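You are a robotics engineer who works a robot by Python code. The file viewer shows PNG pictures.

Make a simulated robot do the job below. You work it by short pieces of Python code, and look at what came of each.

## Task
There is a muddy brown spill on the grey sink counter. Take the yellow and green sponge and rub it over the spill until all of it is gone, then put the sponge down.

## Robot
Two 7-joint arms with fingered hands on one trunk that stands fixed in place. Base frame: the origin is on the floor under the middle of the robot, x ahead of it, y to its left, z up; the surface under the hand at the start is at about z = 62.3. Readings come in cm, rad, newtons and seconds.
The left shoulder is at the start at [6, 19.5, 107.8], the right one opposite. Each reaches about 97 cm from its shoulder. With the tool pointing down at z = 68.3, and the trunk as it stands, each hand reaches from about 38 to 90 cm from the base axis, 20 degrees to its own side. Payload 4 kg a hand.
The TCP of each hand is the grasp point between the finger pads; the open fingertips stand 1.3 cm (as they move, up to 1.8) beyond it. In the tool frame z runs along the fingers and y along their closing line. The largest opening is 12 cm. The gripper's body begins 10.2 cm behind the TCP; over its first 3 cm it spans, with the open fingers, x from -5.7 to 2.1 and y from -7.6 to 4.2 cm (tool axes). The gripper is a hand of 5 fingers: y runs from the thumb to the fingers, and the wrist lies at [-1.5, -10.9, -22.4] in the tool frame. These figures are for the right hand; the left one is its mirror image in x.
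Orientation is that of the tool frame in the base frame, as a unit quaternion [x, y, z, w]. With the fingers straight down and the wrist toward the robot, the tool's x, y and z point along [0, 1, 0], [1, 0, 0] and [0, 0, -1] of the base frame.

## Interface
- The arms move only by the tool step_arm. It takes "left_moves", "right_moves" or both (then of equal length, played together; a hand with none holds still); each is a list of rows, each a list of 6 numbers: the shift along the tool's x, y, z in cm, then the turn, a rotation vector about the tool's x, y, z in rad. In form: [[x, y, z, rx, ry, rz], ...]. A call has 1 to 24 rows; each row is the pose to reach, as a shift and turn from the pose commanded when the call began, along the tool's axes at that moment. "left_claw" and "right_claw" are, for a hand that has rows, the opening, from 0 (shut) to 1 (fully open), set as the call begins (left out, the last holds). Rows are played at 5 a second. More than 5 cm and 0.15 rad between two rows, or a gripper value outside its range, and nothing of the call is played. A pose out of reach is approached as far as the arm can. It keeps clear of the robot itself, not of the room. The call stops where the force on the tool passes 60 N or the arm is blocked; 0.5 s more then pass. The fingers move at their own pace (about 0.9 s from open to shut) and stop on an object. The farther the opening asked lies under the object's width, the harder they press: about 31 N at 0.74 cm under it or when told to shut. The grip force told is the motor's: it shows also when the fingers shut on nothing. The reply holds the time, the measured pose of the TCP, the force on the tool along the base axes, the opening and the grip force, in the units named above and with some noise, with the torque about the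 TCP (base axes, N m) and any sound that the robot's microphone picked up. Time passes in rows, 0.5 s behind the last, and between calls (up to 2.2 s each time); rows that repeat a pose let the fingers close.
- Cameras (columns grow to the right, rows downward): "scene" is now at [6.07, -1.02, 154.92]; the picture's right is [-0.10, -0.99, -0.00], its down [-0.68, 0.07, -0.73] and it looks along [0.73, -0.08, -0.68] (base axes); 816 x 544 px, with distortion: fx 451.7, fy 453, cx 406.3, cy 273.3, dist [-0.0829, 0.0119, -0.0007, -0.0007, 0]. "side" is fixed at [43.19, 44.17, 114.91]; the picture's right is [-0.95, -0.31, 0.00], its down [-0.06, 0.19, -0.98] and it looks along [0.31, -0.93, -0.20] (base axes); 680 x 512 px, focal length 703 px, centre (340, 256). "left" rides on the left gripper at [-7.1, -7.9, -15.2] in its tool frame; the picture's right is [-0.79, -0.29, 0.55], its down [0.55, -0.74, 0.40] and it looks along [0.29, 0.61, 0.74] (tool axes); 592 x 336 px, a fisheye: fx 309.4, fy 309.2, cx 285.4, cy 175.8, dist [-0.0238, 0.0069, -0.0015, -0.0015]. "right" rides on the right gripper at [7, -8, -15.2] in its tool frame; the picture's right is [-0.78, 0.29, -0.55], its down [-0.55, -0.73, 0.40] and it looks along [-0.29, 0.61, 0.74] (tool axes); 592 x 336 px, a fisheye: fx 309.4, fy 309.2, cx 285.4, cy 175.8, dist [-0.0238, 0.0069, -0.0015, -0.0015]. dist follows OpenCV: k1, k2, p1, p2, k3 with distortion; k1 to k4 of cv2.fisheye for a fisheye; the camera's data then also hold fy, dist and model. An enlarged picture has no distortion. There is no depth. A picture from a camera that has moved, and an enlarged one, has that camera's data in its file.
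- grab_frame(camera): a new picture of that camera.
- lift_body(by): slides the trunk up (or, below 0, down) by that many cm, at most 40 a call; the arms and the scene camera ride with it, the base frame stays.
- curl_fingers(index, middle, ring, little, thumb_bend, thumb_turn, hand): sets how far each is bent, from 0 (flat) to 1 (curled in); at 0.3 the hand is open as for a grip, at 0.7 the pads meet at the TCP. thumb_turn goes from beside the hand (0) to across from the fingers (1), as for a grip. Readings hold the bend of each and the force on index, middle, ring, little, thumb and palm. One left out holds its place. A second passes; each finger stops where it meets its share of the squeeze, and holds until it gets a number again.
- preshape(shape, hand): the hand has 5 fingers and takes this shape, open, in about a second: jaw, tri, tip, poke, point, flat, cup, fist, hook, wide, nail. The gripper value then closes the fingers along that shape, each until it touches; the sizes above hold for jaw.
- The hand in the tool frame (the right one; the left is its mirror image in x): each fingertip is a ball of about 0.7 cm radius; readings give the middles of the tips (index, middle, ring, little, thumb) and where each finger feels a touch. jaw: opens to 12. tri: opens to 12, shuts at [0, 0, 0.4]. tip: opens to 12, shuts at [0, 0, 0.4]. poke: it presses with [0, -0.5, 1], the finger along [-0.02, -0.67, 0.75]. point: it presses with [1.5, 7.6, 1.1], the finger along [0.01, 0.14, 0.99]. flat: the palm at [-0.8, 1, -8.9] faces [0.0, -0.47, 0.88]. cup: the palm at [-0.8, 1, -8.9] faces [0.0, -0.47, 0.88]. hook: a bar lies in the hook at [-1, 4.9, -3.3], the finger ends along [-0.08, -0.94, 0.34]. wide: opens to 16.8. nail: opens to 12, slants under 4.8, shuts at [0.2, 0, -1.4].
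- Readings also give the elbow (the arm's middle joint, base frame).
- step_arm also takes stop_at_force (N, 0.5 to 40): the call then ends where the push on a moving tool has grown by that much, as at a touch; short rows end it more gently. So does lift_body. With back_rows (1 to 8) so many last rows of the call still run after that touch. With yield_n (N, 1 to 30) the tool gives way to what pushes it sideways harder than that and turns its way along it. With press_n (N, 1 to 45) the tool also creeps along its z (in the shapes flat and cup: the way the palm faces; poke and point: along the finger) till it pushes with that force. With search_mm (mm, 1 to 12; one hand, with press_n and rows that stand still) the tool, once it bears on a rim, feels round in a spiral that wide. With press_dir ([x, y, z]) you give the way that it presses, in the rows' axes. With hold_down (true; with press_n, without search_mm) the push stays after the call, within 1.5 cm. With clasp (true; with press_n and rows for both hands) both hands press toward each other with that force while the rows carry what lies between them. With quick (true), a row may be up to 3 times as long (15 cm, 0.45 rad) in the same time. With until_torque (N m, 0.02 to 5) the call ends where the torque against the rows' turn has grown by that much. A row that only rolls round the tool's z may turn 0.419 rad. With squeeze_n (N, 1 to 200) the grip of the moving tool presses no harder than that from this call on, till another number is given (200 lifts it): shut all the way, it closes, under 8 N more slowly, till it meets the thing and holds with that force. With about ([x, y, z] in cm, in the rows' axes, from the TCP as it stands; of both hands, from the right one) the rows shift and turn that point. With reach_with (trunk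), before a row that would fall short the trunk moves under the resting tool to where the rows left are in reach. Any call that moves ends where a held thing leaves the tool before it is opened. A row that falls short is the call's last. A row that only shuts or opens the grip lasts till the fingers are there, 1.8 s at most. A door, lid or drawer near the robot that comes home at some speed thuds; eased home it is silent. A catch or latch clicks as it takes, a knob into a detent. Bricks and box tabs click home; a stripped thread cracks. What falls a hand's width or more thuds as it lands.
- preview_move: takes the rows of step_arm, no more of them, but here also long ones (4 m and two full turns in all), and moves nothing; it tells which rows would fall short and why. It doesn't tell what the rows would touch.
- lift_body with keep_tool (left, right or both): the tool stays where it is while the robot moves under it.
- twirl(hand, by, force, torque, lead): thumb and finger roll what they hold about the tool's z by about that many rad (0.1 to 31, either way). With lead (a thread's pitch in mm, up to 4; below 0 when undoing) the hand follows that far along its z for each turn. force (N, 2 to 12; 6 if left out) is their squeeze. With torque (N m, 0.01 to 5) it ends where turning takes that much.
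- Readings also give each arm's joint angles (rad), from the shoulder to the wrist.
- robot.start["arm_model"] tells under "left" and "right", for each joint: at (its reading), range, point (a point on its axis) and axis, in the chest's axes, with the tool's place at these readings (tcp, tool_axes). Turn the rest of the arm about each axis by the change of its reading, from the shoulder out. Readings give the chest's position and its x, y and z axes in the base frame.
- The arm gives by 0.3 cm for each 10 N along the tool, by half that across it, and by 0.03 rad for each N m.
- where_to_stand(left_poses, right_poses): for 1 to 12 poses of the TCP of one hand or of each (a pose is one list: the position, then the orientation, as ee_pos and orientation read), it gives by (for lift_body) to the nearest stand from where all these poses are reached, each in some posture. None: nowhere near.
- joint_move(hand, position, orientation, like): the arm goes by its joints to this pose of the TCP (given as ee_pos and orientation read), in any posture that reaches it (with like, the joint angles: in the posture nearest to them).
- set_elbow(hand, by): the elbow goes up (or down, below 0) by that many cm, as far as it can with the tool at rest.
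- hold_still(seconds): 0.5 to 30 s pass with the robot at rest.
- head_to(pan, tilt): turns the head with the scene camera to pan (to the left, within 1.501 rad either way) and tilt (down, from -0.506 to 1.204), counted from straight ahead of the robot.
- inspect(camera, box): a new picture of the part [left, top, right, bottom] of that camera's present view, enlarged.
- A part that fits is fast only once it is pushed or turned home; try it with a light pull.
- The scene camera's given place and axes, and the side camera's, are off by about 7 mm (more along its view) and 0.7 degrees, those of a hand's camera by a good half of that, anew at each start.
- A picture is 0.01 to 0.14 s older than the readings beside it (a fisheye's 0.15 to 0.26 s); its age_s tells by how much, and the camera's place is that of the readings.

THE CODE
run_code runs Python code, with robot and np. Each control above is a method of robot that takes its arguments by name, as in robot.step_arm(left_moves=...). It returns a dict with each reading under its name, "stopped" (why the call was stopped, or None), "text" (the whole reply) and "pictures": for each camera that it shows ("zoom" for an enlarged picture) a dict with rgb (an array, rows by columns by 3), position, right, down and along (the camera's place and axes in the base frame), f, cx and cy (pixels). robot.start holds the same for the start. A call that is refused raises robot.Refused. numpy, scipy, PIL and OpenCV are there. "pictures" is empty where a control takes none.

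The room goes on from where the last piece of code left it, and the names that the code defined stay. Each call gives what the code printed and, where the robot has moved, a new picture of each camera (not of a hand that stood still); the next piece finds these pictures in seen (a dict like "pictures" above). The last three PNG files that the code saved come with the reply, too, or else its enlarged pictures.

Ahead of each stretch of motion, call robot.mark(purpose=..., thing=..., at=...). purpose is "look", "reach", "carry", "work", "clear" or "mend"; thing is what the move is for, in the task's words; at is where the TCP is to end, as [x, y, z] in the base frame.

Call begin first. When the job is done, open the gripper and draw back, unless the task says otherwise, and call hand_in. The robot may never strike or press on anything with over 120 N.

Request:
begin()

```text
The code runs in /workdir/runs/start0.
t: 0.0
left_ee_pos: [56.45, 1.71, 105.49]
left_orientation: [0.707, 0.707, 0.0, 0.0]
left_force: [0.0, -0.6, -0.4]
left_moment: [-0.05, 0.01, -0.03]
left_grip_width: 11.97
left_finger_force: 0.1
left_shape: jaw
left_bend: [0.3, 0.3, 0.3, 0.3, 0.3, 0.97]
left_finger forces: [0.0, 0.1, 0.0, 0.0, 0.0, 0.0]
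left_fingertips: [[-0.66, 6.64, 0.59], [1.08, 6.65, 0.47], [2.78, 6.82, 0.05], [4.32, 6.94, -1.78], [0.01, -6.81, 0.21]]
left_joint angles: [0.014, 0.396, 0.555, 1.738, 2.056, -0.864, -2.136]
left_elbow: [22.74, 28.44, 137.84]
right_ee_pos: [52.26, -39.26, 99.15]
right_orientation: [0.707, 0.707, 0.0, 0.0]
right_force: [-0.3, -0.2, 0.6]
right_moment: [0.0, -0.02, 0.04]
right_grip_width: 11.98
right_finger_force: 0.1
right_shape: jaw
right_bend: [0.3, 0.3, 0.3, 0.3, 0.3, 0.97]
right_finger forces: [0.0, 0.0, 0.1, 0.0, 0.0, 0.0]
right_fingertips: [[0.65, 6.66, 0.48], [-1.09, 6.67, 0.45], [-2.74, 6.82, -0.02], [-4.31, 6.89, -1.81], [0.04, -6.71, 0.16]]
right_joint angles: [0.469, 0.04, 0.22, 2.142, -0.471, 0.272, 0.038]
right_elbow: [10.78, -33.29, 140.02]
trunk travel left (down, up): [-50.0, 9.0]
chest position: [0.22, -0.04, 107.79]
chest axes: [[1.0, 0.0004, -0.0016], [-0.0004, 1.0, 0.0006], [0.0016, -0.0006, 1.0]]
head pan, tilt: [-0.105, 0.752]
at 0 s; pictures: scene, right, left, side
```

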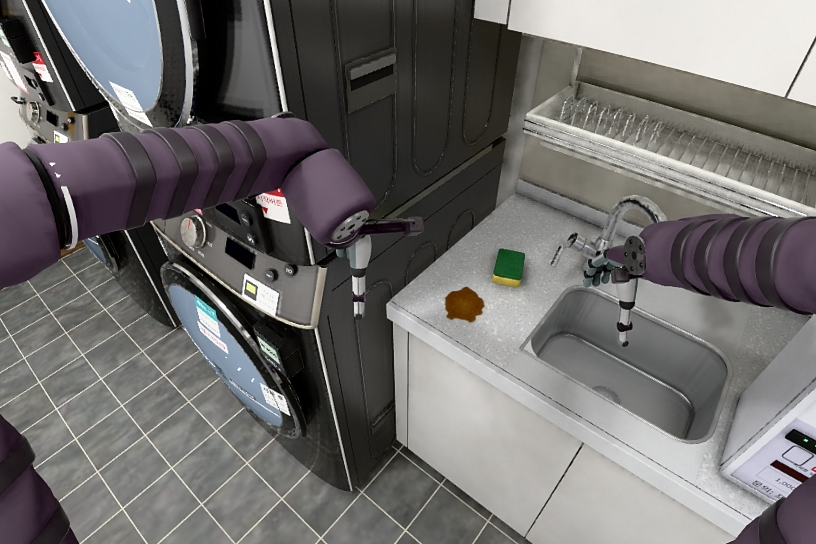

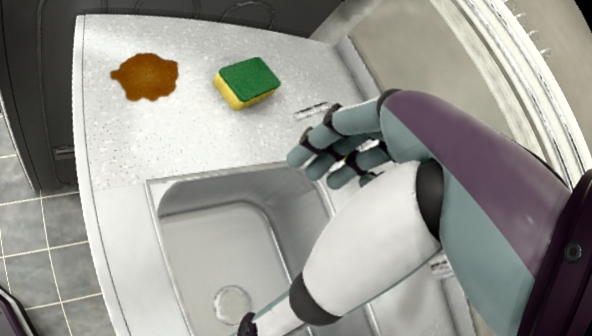

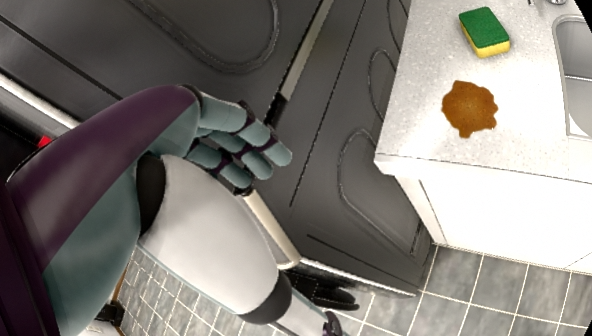

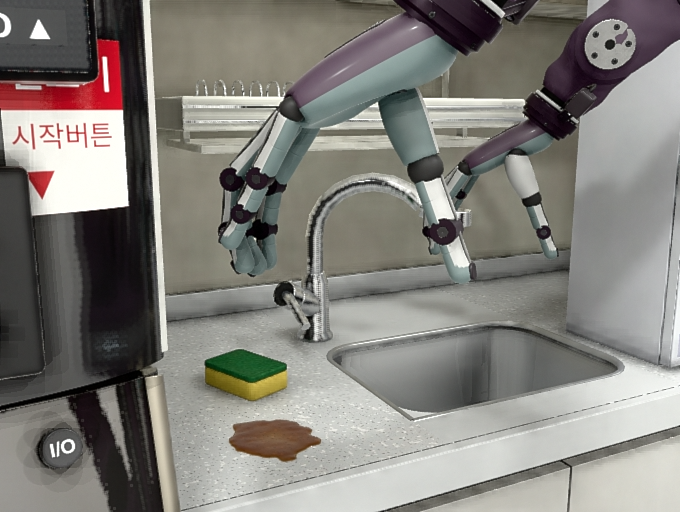

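```python
print(robot.start.keys())
for k,v in robot.start['pictures'].items():
    print(k, {a:b for a,b in v.items() if a!='rgb'})
print(robot.start['arm_model'])
z1=robot.inspect(camera='scene', box=[400,210,580,345])
z2=robot.inspect(camera='side', box=[170,320,370,480])
z3=robot.inspect(camera='right', box=[70,0,330,150])
for z in (z1,z2,z3):
    print(z['text'])
    print({a:b for a,b in z['pictures']['zoom'].items() if a!='rgb'}, z['pictures']['zoom']['rgb'].shape)
```

```text
dict_keys(['stopped', 'text', 't', 'left_ee_pos', 'left_orientation', 'left_force', 'left_moment', 'left_grip_width', 'left_finger_force', 'left_shape', 'left_bend', 'left_finger forces', 'left_fingertips', 'left_joint angles', 'left_elbow', 'right_ee_pos', 'right_orientation', 'right_force', 'right_moment', 'right_grip_width', 'right_finger_force', 'right_shape', 'right_bend', 'right_finger forces', 'right_fingertips', 'right_joint angles', 'right_elbow', 'trunk travel left (down, up)', 'chest position', 'chest axes', 'head pan, tilt', 'pictures', 'arm_model'])
scene {'position': array([  6.07,  -1.02, 154.92]), 'right': array([-1.039e-01, -9.946e-01, -5.000e-04]), 'down': array([-0.6807,  0.0714, -0.7291]), 'along': array([ 0.7252, -0.0754, -0.6844]), 'f': 451.7, 'cx': 406.3, 'cy': 273.3, 'fy': 453.0, 'dist': array([-0.0829,  0.0119, -0.0007, -0.0007,  0.    ]), 'model': 'radial', 'age_s': 0.111}
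right {'position': array([ 44.5 , -31.98, 114.18]), 'right': array([ 0.2925, -0.7847,  0.5465]), 'down': array([-0.7351, -0.55  , -0.3963]), 'along': array([ 0.6116, -0.2858, -0.7377]), 'f': 309.4, 'cx': 285.4, 'cy': 175.8, 'fy': 309.2, 'dist': array([-0.0238,  0.0069, -0.0015, -0.0015]), 'model': 'fisheye', 'age_s': 0.212}
left {'position': array([ 48.6 ,  -5.45, 120.7 ]), 'right': array([-0.2916, -0.7848, -0.5468]), 'down': array([-0.7364,  0.549 , -0.3953]), 'along': array([ 0.6104,  0.2874, -0.738 ]), 'f': 309.4, 'cx': 285.4, 'cy': 175.8, 'fy': 309.2, 'dist': array([-0.0238,  0.0069, -0.0015, -0.0015]), 'model': 'fisheye', 'age_s': 0.201}
side {'position': array([ 43.19,  44.17, 114.91]), 'right': array([-0.95  , -0.3123,  0.    ]), 'down': array([-0.0633,  0.1926, -0.9792]), 'along': array([ 0.3058, -0.9303, -0.2027]), 'f': 703.4, 'cx': 340.0, 'cy': 256.0, 'age_s': 0.13}
{'left': {'at': [0.01466, 0.39549, 0.55554, 1.73765, 2.0567, -0.86411, -2.13611], 'range': [[-2.25147, 2.25147], [-1.46608, 2.05949], [-2.56563, 2.56563], [0.03491, 2.56563], [-2.86234, 2.86234], [-2.00713, 2.00713], [-3.00197, 3.00197]], 'point': [[5.85, 13.82, -15.58], [5.83, 19.53, 0.03], [9.88, 22.94, 9.17], [22.33, 28.64, 30.03], [32.37, 22.19, 30.1], [45.25, 3.27, 20.28], [49.48, 3.26, 14.7]], 'axis': [[-0.0015, 0.3435, 0.9392], [-0.0141, 0.9391, -0.3435], [-0.3838, -0.3223, -0.8654], [0.475, 0.7347, -0.4843], [-0.7172, 0.6422, 0.2708], [-0.6728, -0.5365, -0.5094], [-0.604, 0.0005, 0.797]], 'slides': [False, False, False, False, False, False, False], 'tcp': [56.18, 1.75, -2.06], 'tool_axes': [[-0.0005, 1.0, -0.001], [1.0, 0.0005, 0.0027], [0.0027, -0.001, -1.0]]}, 'right': {'at': [0.47002, 0.03997, 0.21991, 2.14222, -0.47106, 0.27297, 0.0377], 'range': [[-2.25147, 2.25147], [-1.46608, 2.05949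], [-2.56563, 2.56563], [0.03491, 2.56563], [-2.86234, 2.86234], [-2.00713, 2.00713], [-3.00197, 3.00197]], 'point': [[5.85, -13.71, -15.56], [5.83, -19.4, 0.05], [6.19, -23.19, 9.91], [10.68, -32.87, 32.46], [21.77, -34.34, 28.32], [41.12, -40.58, 13.92], [45.34, -40.58, 8.34]], 'axis': [[0.0015, 0.3423, -0.9396], [0.4525, 0.8377, 0.3059], [0.0342, -0.3591, 0.9327], [0.2472, 0.9073, 0.3402], [0.7961, 0.01, -0.6051], [-0.0304, 0.9993, -0.0234], [0.6036, -0.0003, -0.7973]], 'slides': [False, False, False, False, False, False, False], 'tcp': [52.03, -39.09, -8.43], 'tool_axes': [[-0.0004, 1.0, -0.0007], [1.0, 0.0004, 0.0023], [0.0023, -0.0007, -1.0]]}}
3.96 times; it has an f, cx and cy of its own
{'position': array([  6.07,  -1.02, 154.92]), 'right': array([-1.039e-01, -9.946e-01, -5.000e-04]), 'down': array([-0.6807,  0.0714, -0.7291]), 'along': array([ 0.7252, -0.0754, -0.6844]), 'f': 1790.9, 'cx': 70.6, 'cy': 253.7, 'age_s': 0.111} (542, 816, 3)
3.20 times; it has an f, cx and cy of its own
{'position': array([ 43.19,  44.17, 114.91]), 'right': array([-0.95  , -0.3123,  0.    ]), 'down': array([-0.0633,  0.1926, -0.9792]), 'along': array([ 0.3058, -0.9303, -0.2027]), 'f': 2250.7, 'cx': 564.0, 'cy': -204.8, 'age_s': 0.13} (512, 680, 3)
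1.64 times; it has an f, cx and cy of its own
{'position': array([ 44.5 , -31.98, 114.18]), 'right': array([ 0.2925, -0.7847,  0.5465]), 'down': array([-0.7351, -0.55  , -0.3963]), 'along': array([ 0.6116, -0.2858, -0.7377]), 'f': 506.2, 'cx': 508.4, 'cy': 524.9, 'age_s': 0.212} (592, 592, 3)
at 0 s; pictures: 002_zoom.png, 003_zoom.png, 004_zoom.png
```

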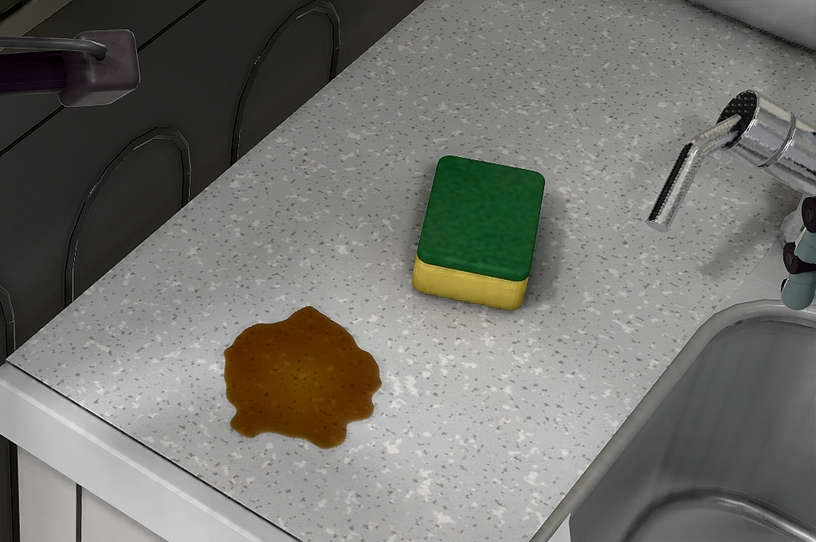

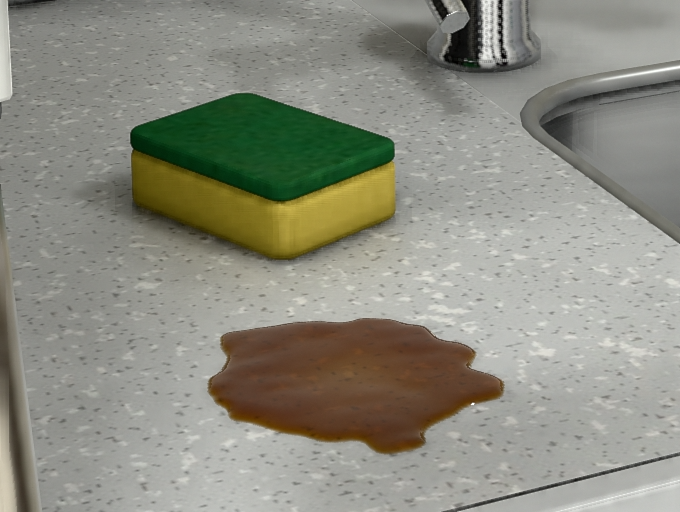

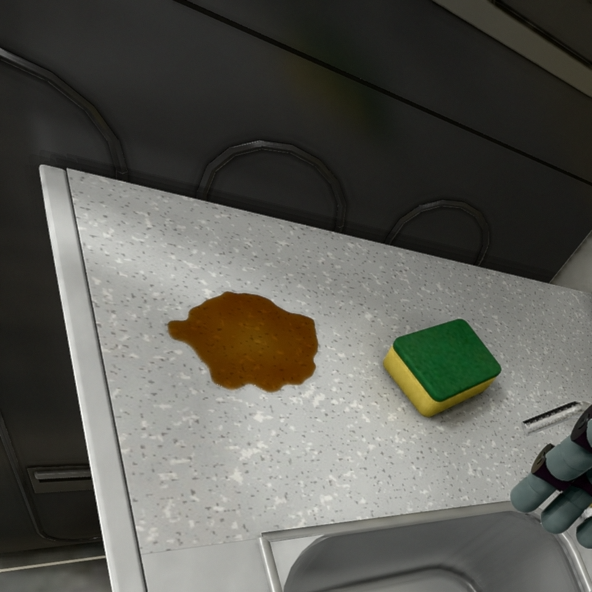

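```python
import cv2
from scipy.spatial.transform import Rotation as Rot
np.set_printoptions(precision=2, suppress=True, linewidth=150)
def ray(c,u,v):
    fy=c.get('fy',c['f'])
    K=np.array([[c['f'],0,c['cx']],[0,fy,c['cy']],[0,0,1.]])
    m=c.get('model')
    p=np.array([[[u,v]]],float)
    if m=='fisheye': x,y=cv2.fisheye.undistortPoints(p,K,np.array(c['dist'],float))[0,0]
    elif m=='radial': x,y=cv2.undistortPoints(p,K,np.array(c['dist'],float))[0,0]
    else: x,y=(u-c['cx'])/c['f'],(v-c['cy'])/fy
    d=c['right']*x+c['down']*y+c['along']
    return np.array(c['position'],float), d/np.linalg.norm(d)
def proj(c,P):
    P=np.atleast_2d(np.array(P,float))-c['position']
    Q=np.stack([P@c['right'],P@c['down'],P@c['along']],1)
    fy=c.get('fy',c['f'])
    K=np.array([[c['f'],0,c['cx']],[0,fy,c['cy']],[0,0,1.]])
    m=c.get('model')
    if m=='fisheye': return cv2.fisheye.projectPoints(Q[None],np.zeros(3),np.zeros(3),K,np.array(c['dist'],float))[0][0]
    D=np.array(c['dist'],float) if m=='radial' else np.zeros(5)
    return cv2.projectPoints(Q,np.zeros(3),np.zeros(3),K,D)[0][:,0]
def tri(obs):
    A=np.zeros((3,3));b=np.zeros(3);R=[]
    for c,u,v in obs:
        o,d=ray(c,u,v);M=np.eye(3)-np.outer(d,d);A+=M;b+=M@o;R.append((o,M))
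    p=np.linalg.solve(A,b)
    return p,np.array([np.linalg.norm(M@(p-o)) for o,M in R])
def onz(c,u,v,z):
    o,d=ray(c,u,v);return o+d*(z-o[2])/d[2]
Z1,Z2,Z3=[z['pictures']['zoom'] for z in (z1,z2,z3)]
S=robot.start['pictures']
z4=robot.inspect(camera='left', box=[400,0,560,160]); Z4=z4['pictures']['zoom']
def masks(rgb):
    h=cv2.cvtColor(np.ascontiguousarray(rgb),cv2.COLOR_RGB2HSV)
    H,Sa,V=[h[...,i].astype(int) for i in range(3)]
    g=(H>50)&(H<90)&(Sa>130)&(V>30)
    br=(H>4)&(H<21)&(Sa>90)&(V>40)
    return g,br
def big(m):
    n,l,st,ce=cv2.connectedComponentsWithStats(m.astype(np.uint8))
    i=1+np.argmax(st[1:,4]);return l==i,ce[i]
G=[];B=[]
for Z in (Z1,Z2,Z3,Z4):
    g,b=masks(Z['rgb']); g,cg=big(g); b,cb=big(b); G.append((Z,*cg)); B.append((Z,*cb)); print(cg,cb)
print('green',tri(G)); print('brown',tri(B))
import itertools
for i,j in itertools.combinations(range(4),2):
    print(i,j,tri([G[i],G[j]]),tri([B[i],B[j]]))
```

```text
[481.9 217.9] [299.38 379.09]
[262.73 145.58] [348.52 382.08]
[446.89 358.3 ] [249.38 341.27]
[230.32 243.32] [158.47 432.08]
green (array([ 81.1 , -32.98,  83.82]), array([0.62, 0.76, 0.6 , 0.77]))
brown (array([ 72.06, -20.6 ,  80.93]), array([0.64, 0.81, 0.59, 0.84]))
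0 1 (array([ 81.89, -33.58,  83.13]), array([0.54, 0.54])) (array([ 72.73, -20.94,  80.23]), array([0.58, 0.58]))
0 2 (array([ 79.63, -32.44,  85.61]), array([0.29, 0.29])) (array([ 71.25, -20.46,  82.44]), array([0.21, 0.21]))
0 3 (array([ 79.04, -32.15,  86.19]), array([0.28, 0.28])) (array([ 69.59, -19.91,  84.59]), array([0., 0.]))
1 2 (array([ 81.16, -32.4 ,  83.52]), array([0.36, 0.36])) (array([ 72.1 , -19.93,  80.58]), array([0.32, 0.32]))
1 3 (array([ 82.19, -34.96,  82.18]), array([0.01, 0.01])) (array([ 72.77, -22.07,  79.21]), array([0.04, 0.04]))
2 3 (array([ 79.27, -32.38,  85.55]), array([0., 0.])) (array([ 70.67, -20.65,  82.78]), array([0.02, 0.02]))
at 0 s; pictures: 005_zoom.png
```

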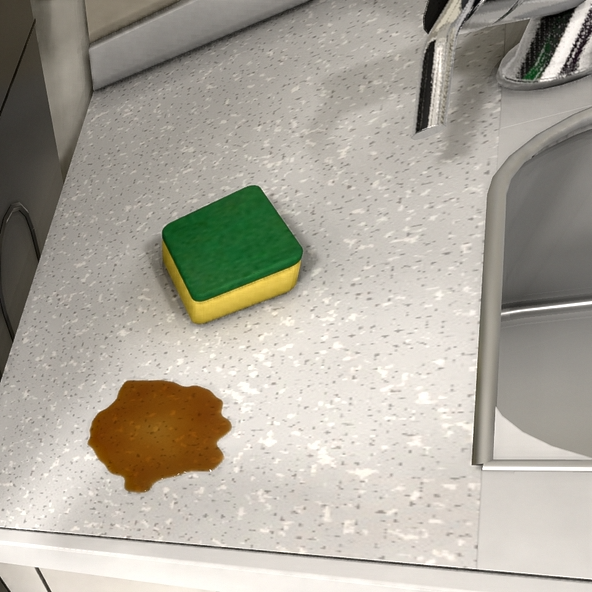

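```python
from PIL import Image, ImageDraw
def tips(r,h):
    R=Rot.from_quat(r[h+'_orientation']).as_matrix();return np.array(r[h+'_ee_pos'])+np.array(r[h+'_fingertips'])@R.T
TL=tips(robot.start,'left');TR=tips(robot.start,'right')
def show(Z,pts,name,sc=1):
    im=Image.fromarray(Z['rgb']).resize((Z['rgb'].shape[1]*sc,Z['rgb'].shape[0]*sc),Image.LANCZOS);d=ImageDraw.Draw(im)
    for i,(u,v) in enumerate(proj(Z,pts)):
        u=(u+.5)*sc;v=(v+.5)*sc
        d.ellipse([u-2,v-2,u+2,v+2],outline='red');d.text((u+4,v),str(i),fill='yellow')
    im.save(name)
Z5=robot.inspect(camera='side', box=[200,130,600,330])['pictures']['zoom']
Z6=robot.inspect(camera='scene', box=[330,190,670,370])['pictures']['zoom']
show(Z5,np.vstack([TL,TR]),'a.png',2);show(Z6,np.vstack([TL,TR]),'b.png',2)
print(proj(Z5,np.vstack([TL,TR])));print(proj(Z6,np.vstack([TL,TR])))
for nm,(u,v) in dict(corner=(387,303),backcorner=(516,193),sinkcorner=(521,349),front2=(720,500)).items():
    print(nm,onz(S['scene'],u,v,81.5))
```

```text
[[103.16 306.08]
 [ 84.23 311.86]
 [ 60.3  309.76]
 [ 36.57 268.56]
 [434.36 323.49]
 [391.25 285.63]
 [395.76 280.87]
 [398.15 270.52]
 [401.82 243.33]
 [587.07 291.09]]
[[ 67.81 223.52]
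 [ 43.24 223.85]
 [ 18.68 219.5 ]
 [ -6.22 200.21]
 [ 62.47 362.71]
 [601.36 285.33]
 [623.59 283.26]
 [645.57 275.86]
 [672.66 256.51]
 [691.22 422.99]]
corner [74.75 -3.85 81.5 ]
backcorner [114.85 -44.94  81.5 ]
sinkcorner [ 59.16 -29.94  81.5 ]
front2 [ 25.49 -53.96  81.5 ]
at 0 s; pictures: a.png, b.png
```

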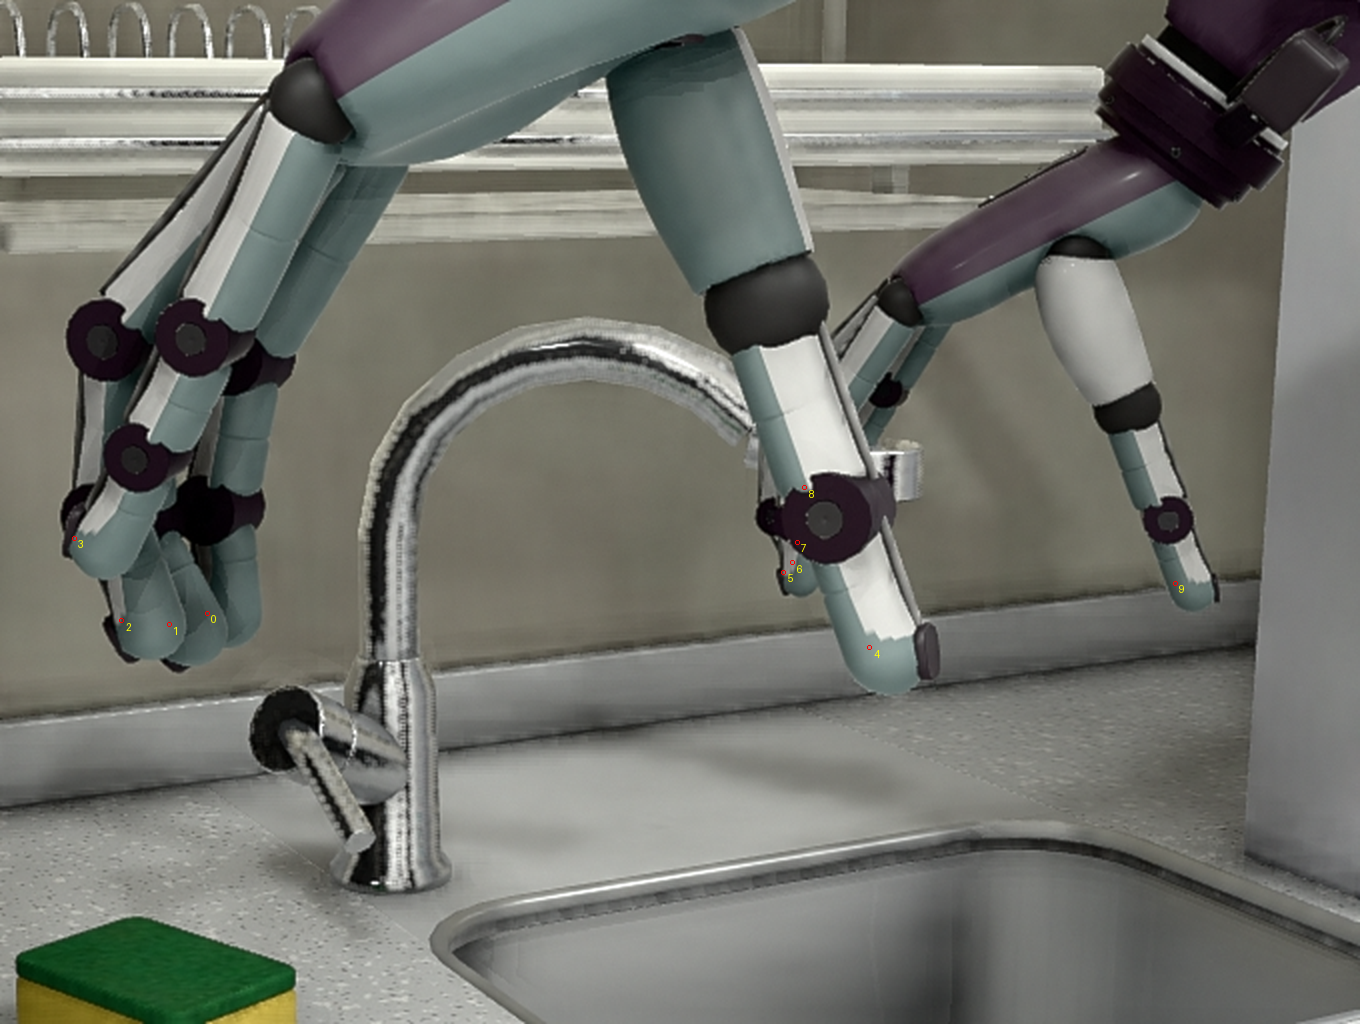

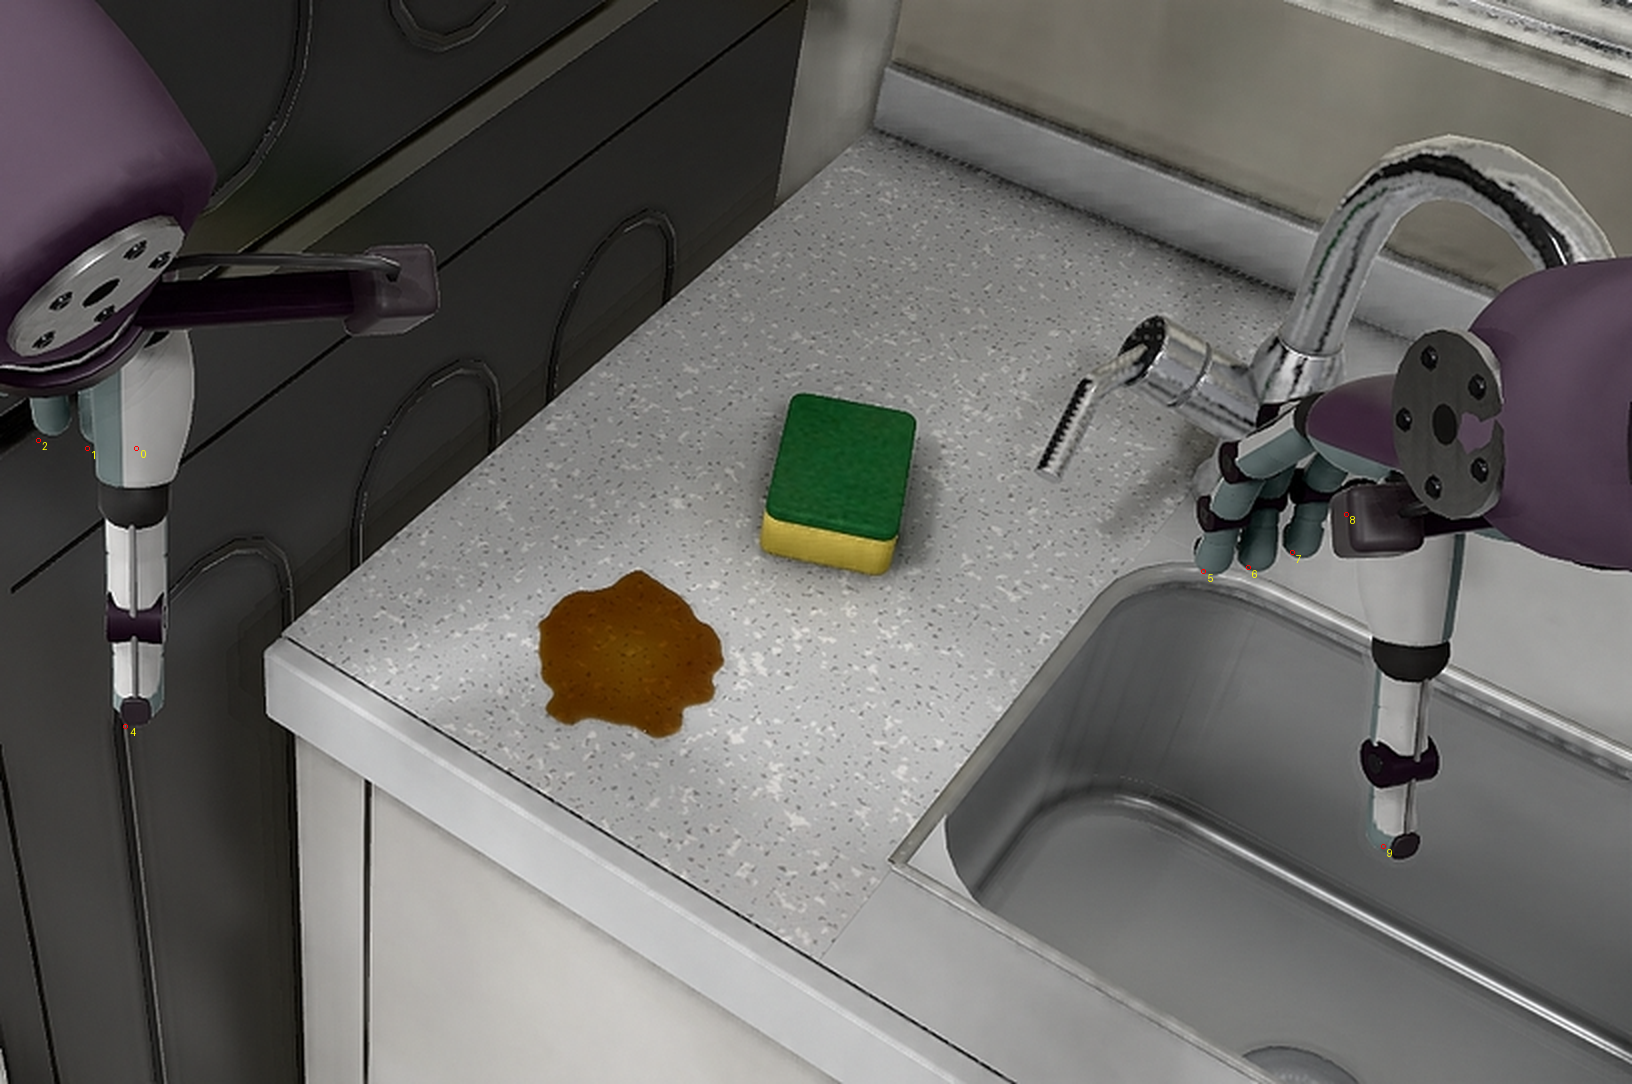

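```python
Z7=robot.inspect(camera='right', box=[220,90,400,336])['pictures']['zoom']
Z8=robot.inspect(camera='left', box=[180,90,360,336])['pictures']['zoom']
show(Z7,TR,'a.png',2);show(Z8,TL,'b.png',2)
print(proj(Z7,TR)*2+1,proj(Z8,TL)*2+1)
```

```text
[[ 520.27  344.59]
 [ 598.71  399.52]
 [ 688.31  434.24]
 [ 828.55  441.9 ]
 [ 248.48 1255.24]] [[ 632.87  342.35]
 [ 550.98  395.15]
 [ 460.65  431.66]
 [ 320.15  435.12]
 [ 906.57 1257.09]]
at 0 s; pictures: a.png, b.png
```

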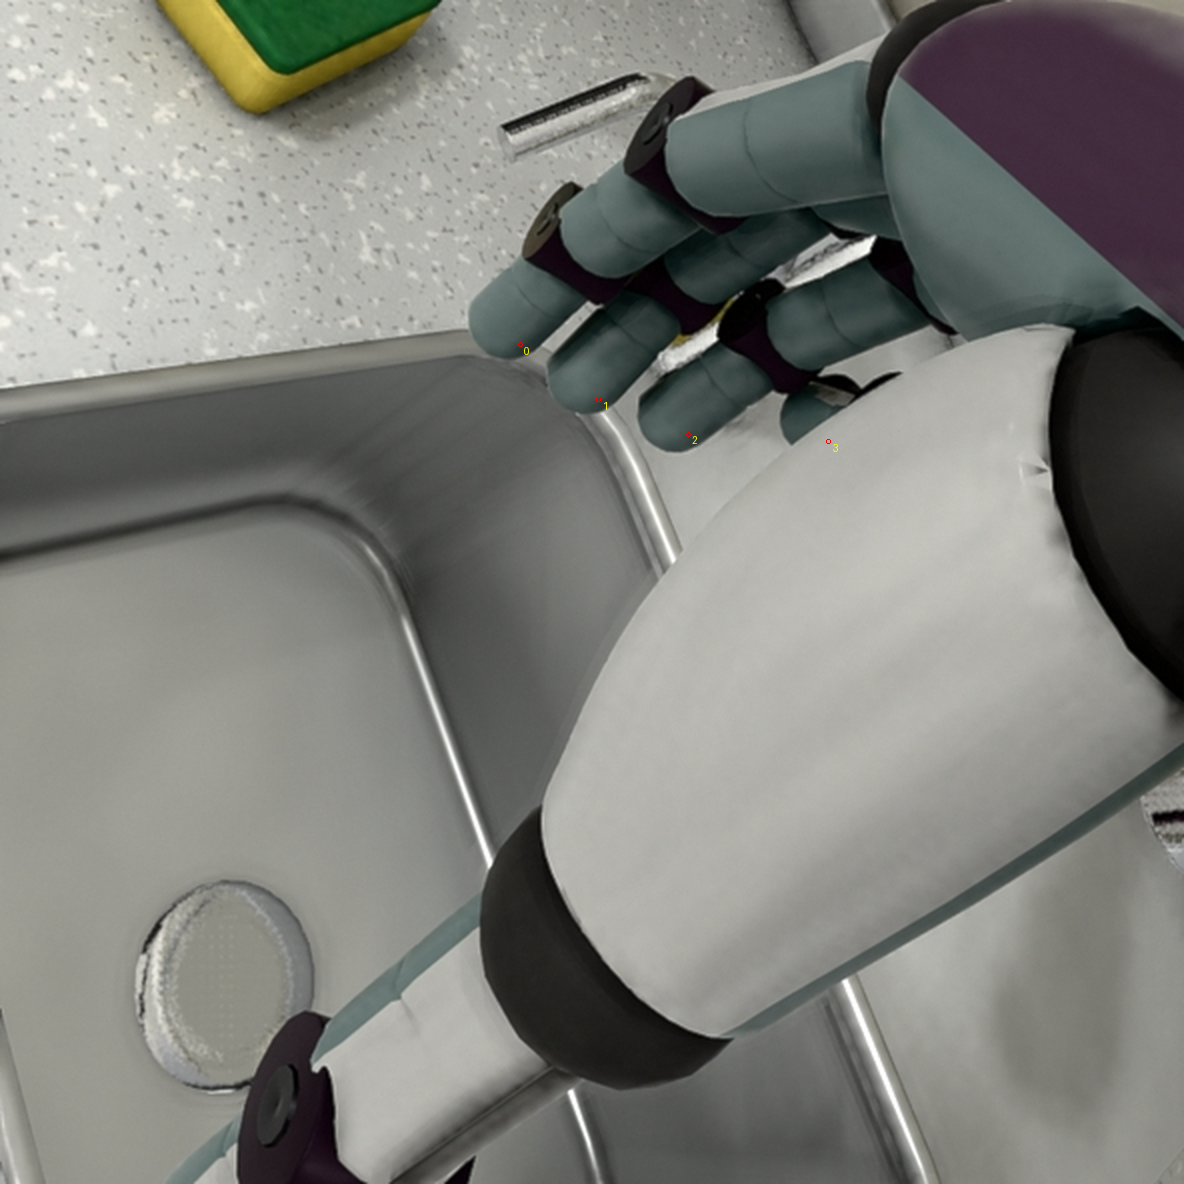

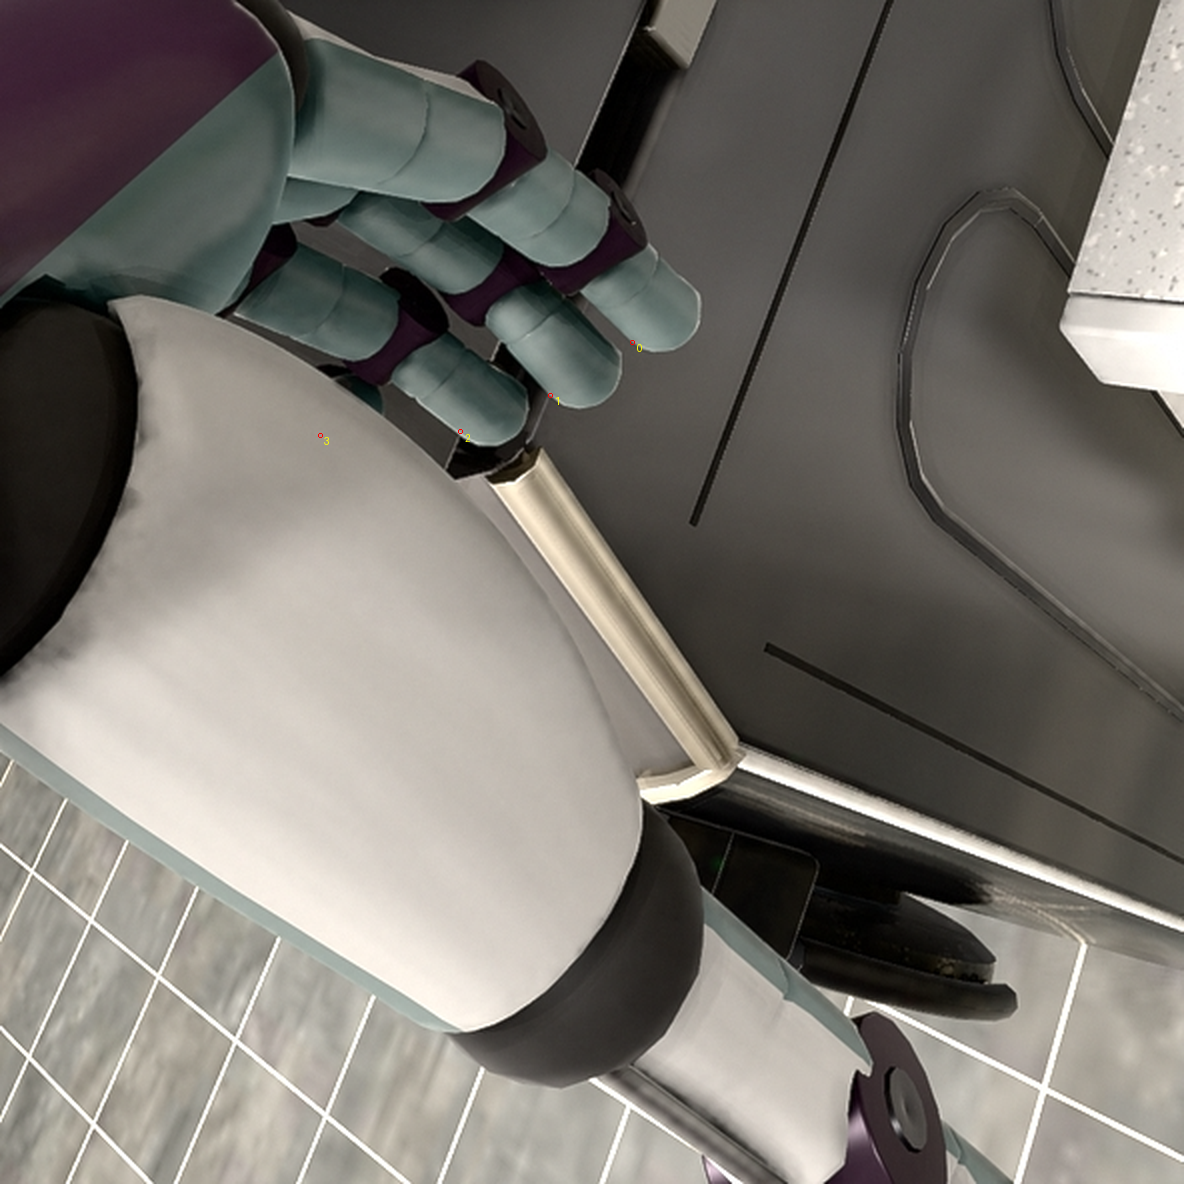

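```python
from scipy.optimize import least_squares
cams=['scene','side','right','left']
def corr(Z,p):
    R=Rot.from_rotvec(p[3:]).as_matrix();c=dict(Z);c['position']=Z['position']+p[:3]
    for k in ('right','down','along'): c[k]=R@Z[k]
    return c
h=lambda u,v:((u-1)/2,(v-1)/2)
known=[(1,Z5,TL[0],h(235,618)),(1,Z5,TL[1],h(197,636)),(1,Z5,TL[2],h(146,630)),(1,Z5,TL[3],h(100,548)),(1,Z5,TL[4],h(890,662)),(1,Z5,TR[0],h(800,579)),(1,Z5,TR[4],h(1191,591)),
(0,Z6,TR[0],h(1214,555)),(0,Z6,TR[1],h(1257,553)),(0,Z6,TR[2],h(1302,538)),(0,Z6,TR[4],h(1393,838)),(0,Z6,TL[4],h(138,707)),(0,Z6,TL[2],h(51,417)),(0,Z6,TL[1],h(99,424)),
(2,Z7,TR[0],h(508,320)),(2,Z7,TR[1],h(586,375)),(2,Z7,TR[2],h(676,414)),(3,Z8,TL[0],h(662,313)),(3,Z8,TL[1],h(583,370)),(3,Z8,TL[2],h(490,408))]
feat={'spill':[(i,b[0],b[1:]) for i,b in enumerate(B)],
'green':[(i,b[0],b[1:]) for i,b in enumerate(G)],
'corner':[(0,Z6,h(282,637)),(2,Z3,(66,169)),(3,Z8,h(1068,294))],
'sinkc':[(0,Z6,h(889,861)),(2,Z3,(259,534)),(3,Z4,(473,464))],
'seam':[(0,Z6,h(821,957)),(2,Z3,(141,553)),(3,Z4,(477,567))],
'lever':[(0,Z6,h(1049,472)),(1,Z5,h(360,840)),(2,Z7,h(507,143)),(3,Z4,(428,130))],
'back':[(0,Z6,h(872,128)),(3,Z4,(93,91))],
'lobe':[(0,Z1,(243,434)),(1,Z2,(398,450)),(2,Z3,(169,328)),(3,Z4,(137,490))],
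}
names=list(feat); flat=['spill','corner','seam','back','lobe']
P0=np.array([tri([(Z,*uv) for i,Z,uv in feat[n]])[0] for n in names])
def res(x):
    p=x[:24].reshape(4,6);P=x[24:-1].reshape(-1,3);zc=x[-1];r=[]
    for i in range(4):
        s=1 if i<2 else .6
        r+=list(p[i,:3]/(.5*s))+list(p[i,3:]/(.009*s))
    def e(i,Z,Q,uv,sig):
        o,d=ray(corr(Z,p[i]),*uv);return list(np.cross(d,Q-o)/sig)
    for i,Z,Q,uv in known: r+=e(i,Z,Q,uv,.2)
    for n,Q in zip(names,P):
        for i,Z,uv in feat[n]: r+=e(i,Z,Q,uv,.12)
        if n in flat: r.append((Q[2]-zc)/.1)
    return np.array(r)
sol=least_squares(res,np.r_[np.zeros(24),P0.ravel(),81.5])
CP=sol.x[:24].reshape(4,6);ZC=sol.x[-1]
print(CP[:,:3],np.degrees(CP[:,3:]),ZC,sol.cost)
cov=np.linalg.inv(sol.jac.T@sol.jac);print('sd z',cov[-1,-1]**.5)
for n,Q in zip(names,sol.x[24:-1].reshape(-1,3)):print(n,Q)
def top(Z,z,x0=50,x1=110,y0=-60,y1=0,s=15):
    xs=x1-np.arange(int((x1-x0)*s))/s;ys=y1-np.arange(int((y1-y0)*s))/s
    X,Y=np.meshgrid(xs,ys,indexing='ij');uv=proj(Z,np.stack([X.ravel(),Y.ravel(),np.full(X.size,z)],1)).reshape(*X.shape,2).astype(np.float32)
    im=cv2.remap(np.ascontiguousarray(Z['rgb']),uv[...,0],uv[...,1],cv2.INTER_CUBIC)
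    return im,X,Y
def grid(im,x0,x1,y0,y1,s,st=5):
    I=Image.fromarray(im);d=ImageDraw.Draw(I)
    for x in range(x0,x1+1,st): d.line([0,(x1-x)*s,I.size[0],(x1-x)*s],fill=(0,0,255));d.text((2,(x1-x)*s),str(x),fill='red')
    for y in range(y0,y1+1,st): d.line([(y1-y)*s,0,(y1-y)*s,I.size[1]],fill=(0,0,255));d.text(((y1-y)*s+2,2),str(y),fill='red')
    return I
grid(top(corr(Z6,CP[0]),ZC)[0],50,110,-60,0,15).save('a.png')
```

```text
[[-0.34  0.11 -0.18]
 [ 0.35  0.03  0.11]
 [-0.07 -0.42 -0.18]
 [ 0.17  0.65 -0.28]] [[ 0.03  0.23  0.32]
 [-0.16  0.23  0.17]
 [-0.16  0.16  0.07]
 [ 0.3  -0.24  0.24]] 80.29589831793062 16.201932630610308
sd z 0.18754814352942664
spill [ 72.4  -20.41  80.31]
green [ 81.59 -32.9   83.2 ]
corner [75.63 -4.07 80.23]
sinkc [ 59.47 -29.45  80.33]
seam [ 54.77 -25.15  80.34]
lever [ 76.75 -41.14  86.51]
back [115.95 -44.47  80.29]
lobe [ 69.01 -16.5   80.31]
at 0 s; pictures: a.png
```

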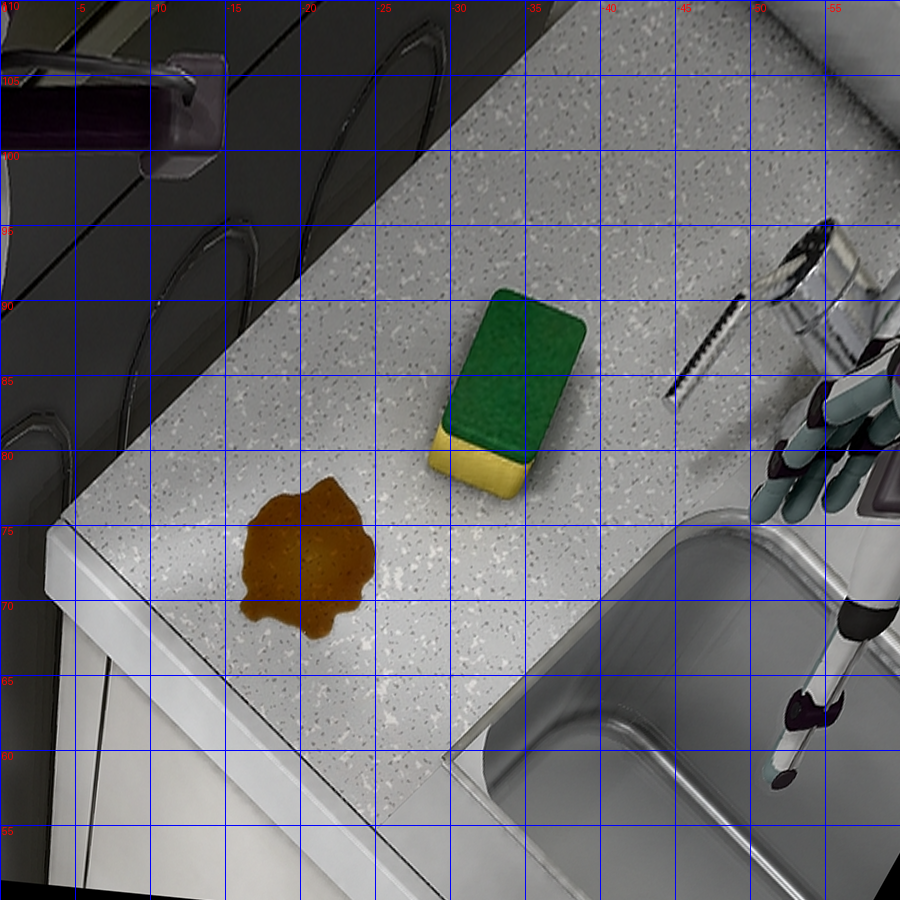

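```python
ZZ=[corr(Z,CP[i]) for i,Z in enumerate((Z1,Z2,Z3,Z4))]
def sponge_mask(rgb):
    hs=cv2.cvtColor(np.ascontiguousarray(rgb),cv2.COLOR_RGB2HSV);H,Sa,V=[hs[...,i].astype(int) for i in range(3)]
    m=(H>20)&(H<90)&(Sa>110)&(V>30)
    m=cv2.morphologyEx(m.astype(np.uint8),cv2.MORPH_CLOSE,np.ones((3,3),np.uint8))
    g=big(masks(rgb)[0])[0]
    n,l=cv2.connectedComponents(m);return l==np.bincount(l[g]).argmax()
def boxpts(cx,cy,a,L,W,z0,z1,r=.8):
    P=[]
    for sx,sy,t0 in ((1,1,0),(-1,1,90),(-1,-1,180),(1,-1,270)):
        for t in np.radians(t0+np.arange(0,91,15)):
            P.append([sx*(L/2-r)+r*np.cos(t),sy*(W/2-r)+r*np.sin(t)])
    P=np.array(P)@np.array([[np.cos(a),np.sin(a)],[-np.sin(a),np.cos(a)]])+[cx,cy]
    return np.vstack([np.c_[P,np.full(len(P),z0)],np.c_[P,np.full(len(P),z1)]])
ang=np.radians(np.arange(0,360,10));D=np.stack([np.cos(ang),np.sin(ang)])
sup=[(np.argwhere(sponge_mask(Z['rgb']))[:,::-1]@D).max(0)+.5 for Z in ZZ]
def rs(x):
    return np.concatenate([((proj(Z,boxpts(*x[:5],ZC+.1,ZC+x[5]-.1))@D).max(0)-s)*np.linalg.norm(Z['position']-[81,-33,82])/Z['f'] for Z,s in zip(ZZ,sup)])
so=least_squares(rs,[81.6,-32.9,-.4,9,6.5,3]);print(so.x,np.degrees(so.x[2]),np.std(so.fun))
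SP=so.x
c6=corr(Z6,CP[0]);c5=corr(Z5,CP[1]);cs=corr(S['scene'],CP[0]);cd=corr(S['side'],CP[1]);cr=corr(S['right'],CP[2]);cl=corr(S['left'],CP[3])
print('lever knob',tri([(c6,*h(1146,350)),(c5,*h(284,730))]))
print('lever bend',tri([(c6,*h(1090,385)),(c5,*h(305,752))]))
print('tap collar',tri([(c6,*h(1310,345)),(c5,*h(388,660))]))
print('tap top',tri([(c6,*h(1455,165)),(c5,*h(580,350))]))
print('rack corner',tri([(cs,524,118),(cd,183,97)]))
print('rack low corner',tri([(cs,523,131),(cd,183,128)]))
# spill outline
for Z in ZZ:
    b=big(masks(Z['rgb'])[1])[0];P=np.array([onz(Z,u,v,ZC) for v,u in np.argwhere(b)[::20]]);print(P.min(0),P.max(0))
```

```text
[ 81.91 -32.98  -0.39   9.33   6.42   3.24] -22.21680166864815 0.08756419490979181
lever knob (array([ 82.56, -47.51,  88.91]), array([0.03, 0.03]))
lever bend (array([ 80.  , -43.68,  89.13]), array([0.04, 0.04]))
tap collar (array([ 80.3 , -54.36,  90.6 ]), array([0.11, 0.11]))
tap top (array([ 71.42, -51.71, 105.93]), array([0.91, 0.91]))
rack corner (array([ 88.87, -32.61, 116.39]), array([0.3, 0.3]))
rack low corner (array([ 89.65, -33.32, 112.91]), array([0.02, 0.02]))
[ 67.46 -24.98  80.3 ] [ 78.21 -16.12  80.3 ]
[ 67.48 -25.11  80.3 ] [ 78.02 -16.3   80.3 ]
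[ 67.59 -24.96  80.3 ] [ 78.14 -16.17  80.3 ]
[ 67.4  -24.91  80.3 ] [ 78.16 -16.17  80.3 ]
at 0 s; pictures: none, as the robot has not moved
```

```python
print('nozzle',tri([(cd,464,217),(cr,443,265)]))
def Rz(deg):
    a=np.radians(deg);return np.array([[-np.sin(a),np.cos(a),0],[np.cos(a),np.sin(a),0],[0,0,-1]]).T
def pose(r): return np.array(r['right_ee_pos'],float),Rot.from_quat(r['right_orientation']).as_matrix()
def rows(p0,R0,path):
    return [[float(x) for x in np.r_[R0.T@(np.array(p)-p0),Rot.from_matrix(R0.T@R).as_rotvec()]] for p,R in path]
def bez(P,t):
    P=[np.array(p,float) for p in P]
    while len(P)>1:P=[a*(1-t)+b*t for a,b in zip(P,P[1:])]
    return P[0]
def curve(P,Ra,Rb,n):
    rv=Rot.from_matrix(Ra.T@Rb).as_rotvec();out=[]
    for i in range(1,n+1):
        t=i/n;s=.5-.5*np.cos(np.pi*t);out.append((bez(P,s),Ra@Rot.from_rotvec(rv*s).as_matrix()))
    return out
def brief(r):
    for k in ('t','stopped','right_ee_pos','right_orientation','right_force','right_moment','right_grip_width','right_finger_force','right_finger forces','right_fingertips','right_elbow'): print(k,r.get(k))
HD=-22.2;RG=Rz(HD)
grasp=np.array([SP[0],SP[1],ZC+2.6])+0.5*RG[:,0]
pre=grasp+[0,0,6]
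p0,R0=pose(robot.start)
path=curve([p0,[68,-32,97],pre+[-2,.8,3],pre],R0,RG,14)
rw=rows(p0,R0,path);print(np.linalg.norm(np.diff(np.array([[0]*6]+rw)[:,:3],axis=0),axis=1))
print(grasp)
print(robot.preview_move(right_moves=rw+rows(p0,R0,[(grasp,RG),(pre,RG),([72.5,-20.5,88],RG),([72.5,-20.5,83],RG),([72.5,-15,83],RG),([68,-24,83],RG)]))['text'])
```

```text
nozzle (array([ 57.94, -55.49, 100.34]), array([0.06, 0.06]))
[0.65 1.9  2.96 3.74 4.18 4.27 4.02 3.51 2.83 2.1  1.43 0.87 0.46 0.14]
[ 82.1  -32.52  82.9 ]
every row is in reach
right fingertips at the last pose, as now bent (base frame): [[74.4, -25.9, 82.6], [73.8, -27.4, 82.6], [73.2, -29.1, 83.1], [72.7, -30.5, 84.9], [61.8, -21.4, 82.9]]
at 0 s; pictures: scene, side
```

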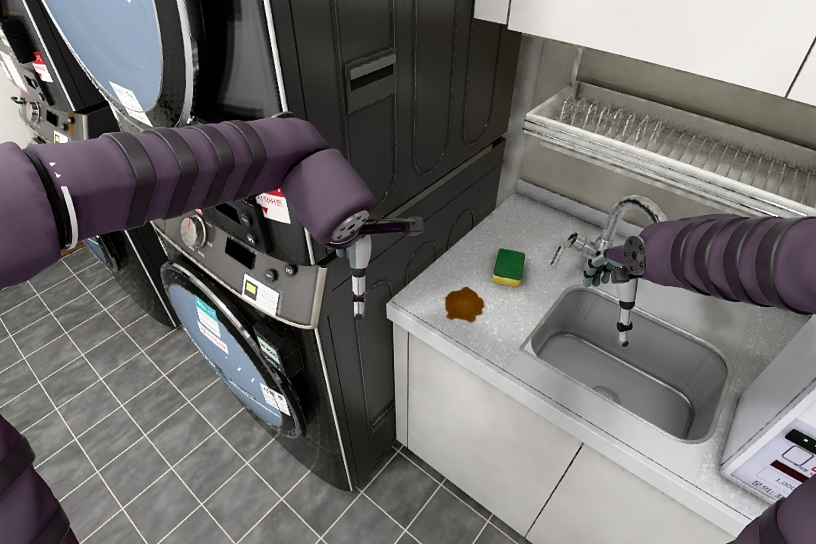

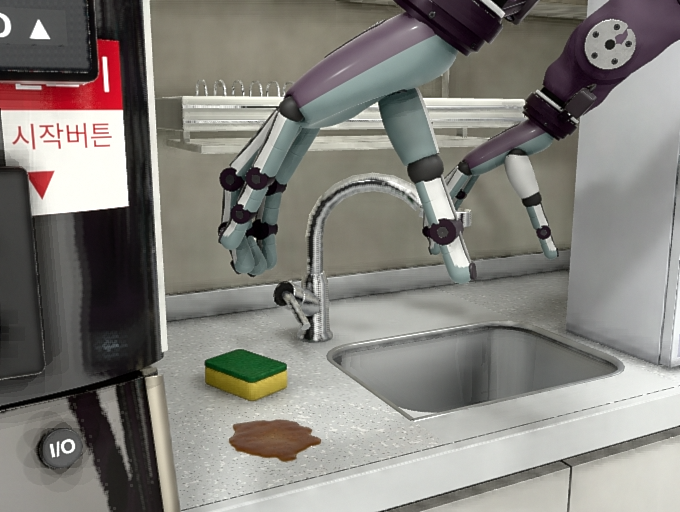

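```python
robot.mark(purpose='reach',thing='yellow and green sponge',at=[float(x) for x in grasp])
r=robot.step_arm(right_moves=rw,right_claw=1.0);brief(r)
cmd=(pre.copy(),RG)
```

```text
t 4.2
stopped None
right_ee_pos [82.02, -32.29, 89.11]
right_orientation [0.829, 0.56, 0.002, 0.001]
right_force [-0.3, -0.1, -0.2]
right_moment [0.01, 0.0, 0.02]
right_grip_width 11.99
right_finger_force 0.0
right_finger forces [0.0, 0.0, 0.1, 0.0, 0.0, 0.0]
right_fingertips [[0.65, 6.66, 0.48], [-1.09, 6.67, 0.45], [-2.74, 6.82, -0.02], [-4.31, 6.89, -1.81], [0.04, -6.71, 0.16]]
right_elbow [36.47, -27.91, 123.86]
at 4 s; pictures: scene, right, side
```

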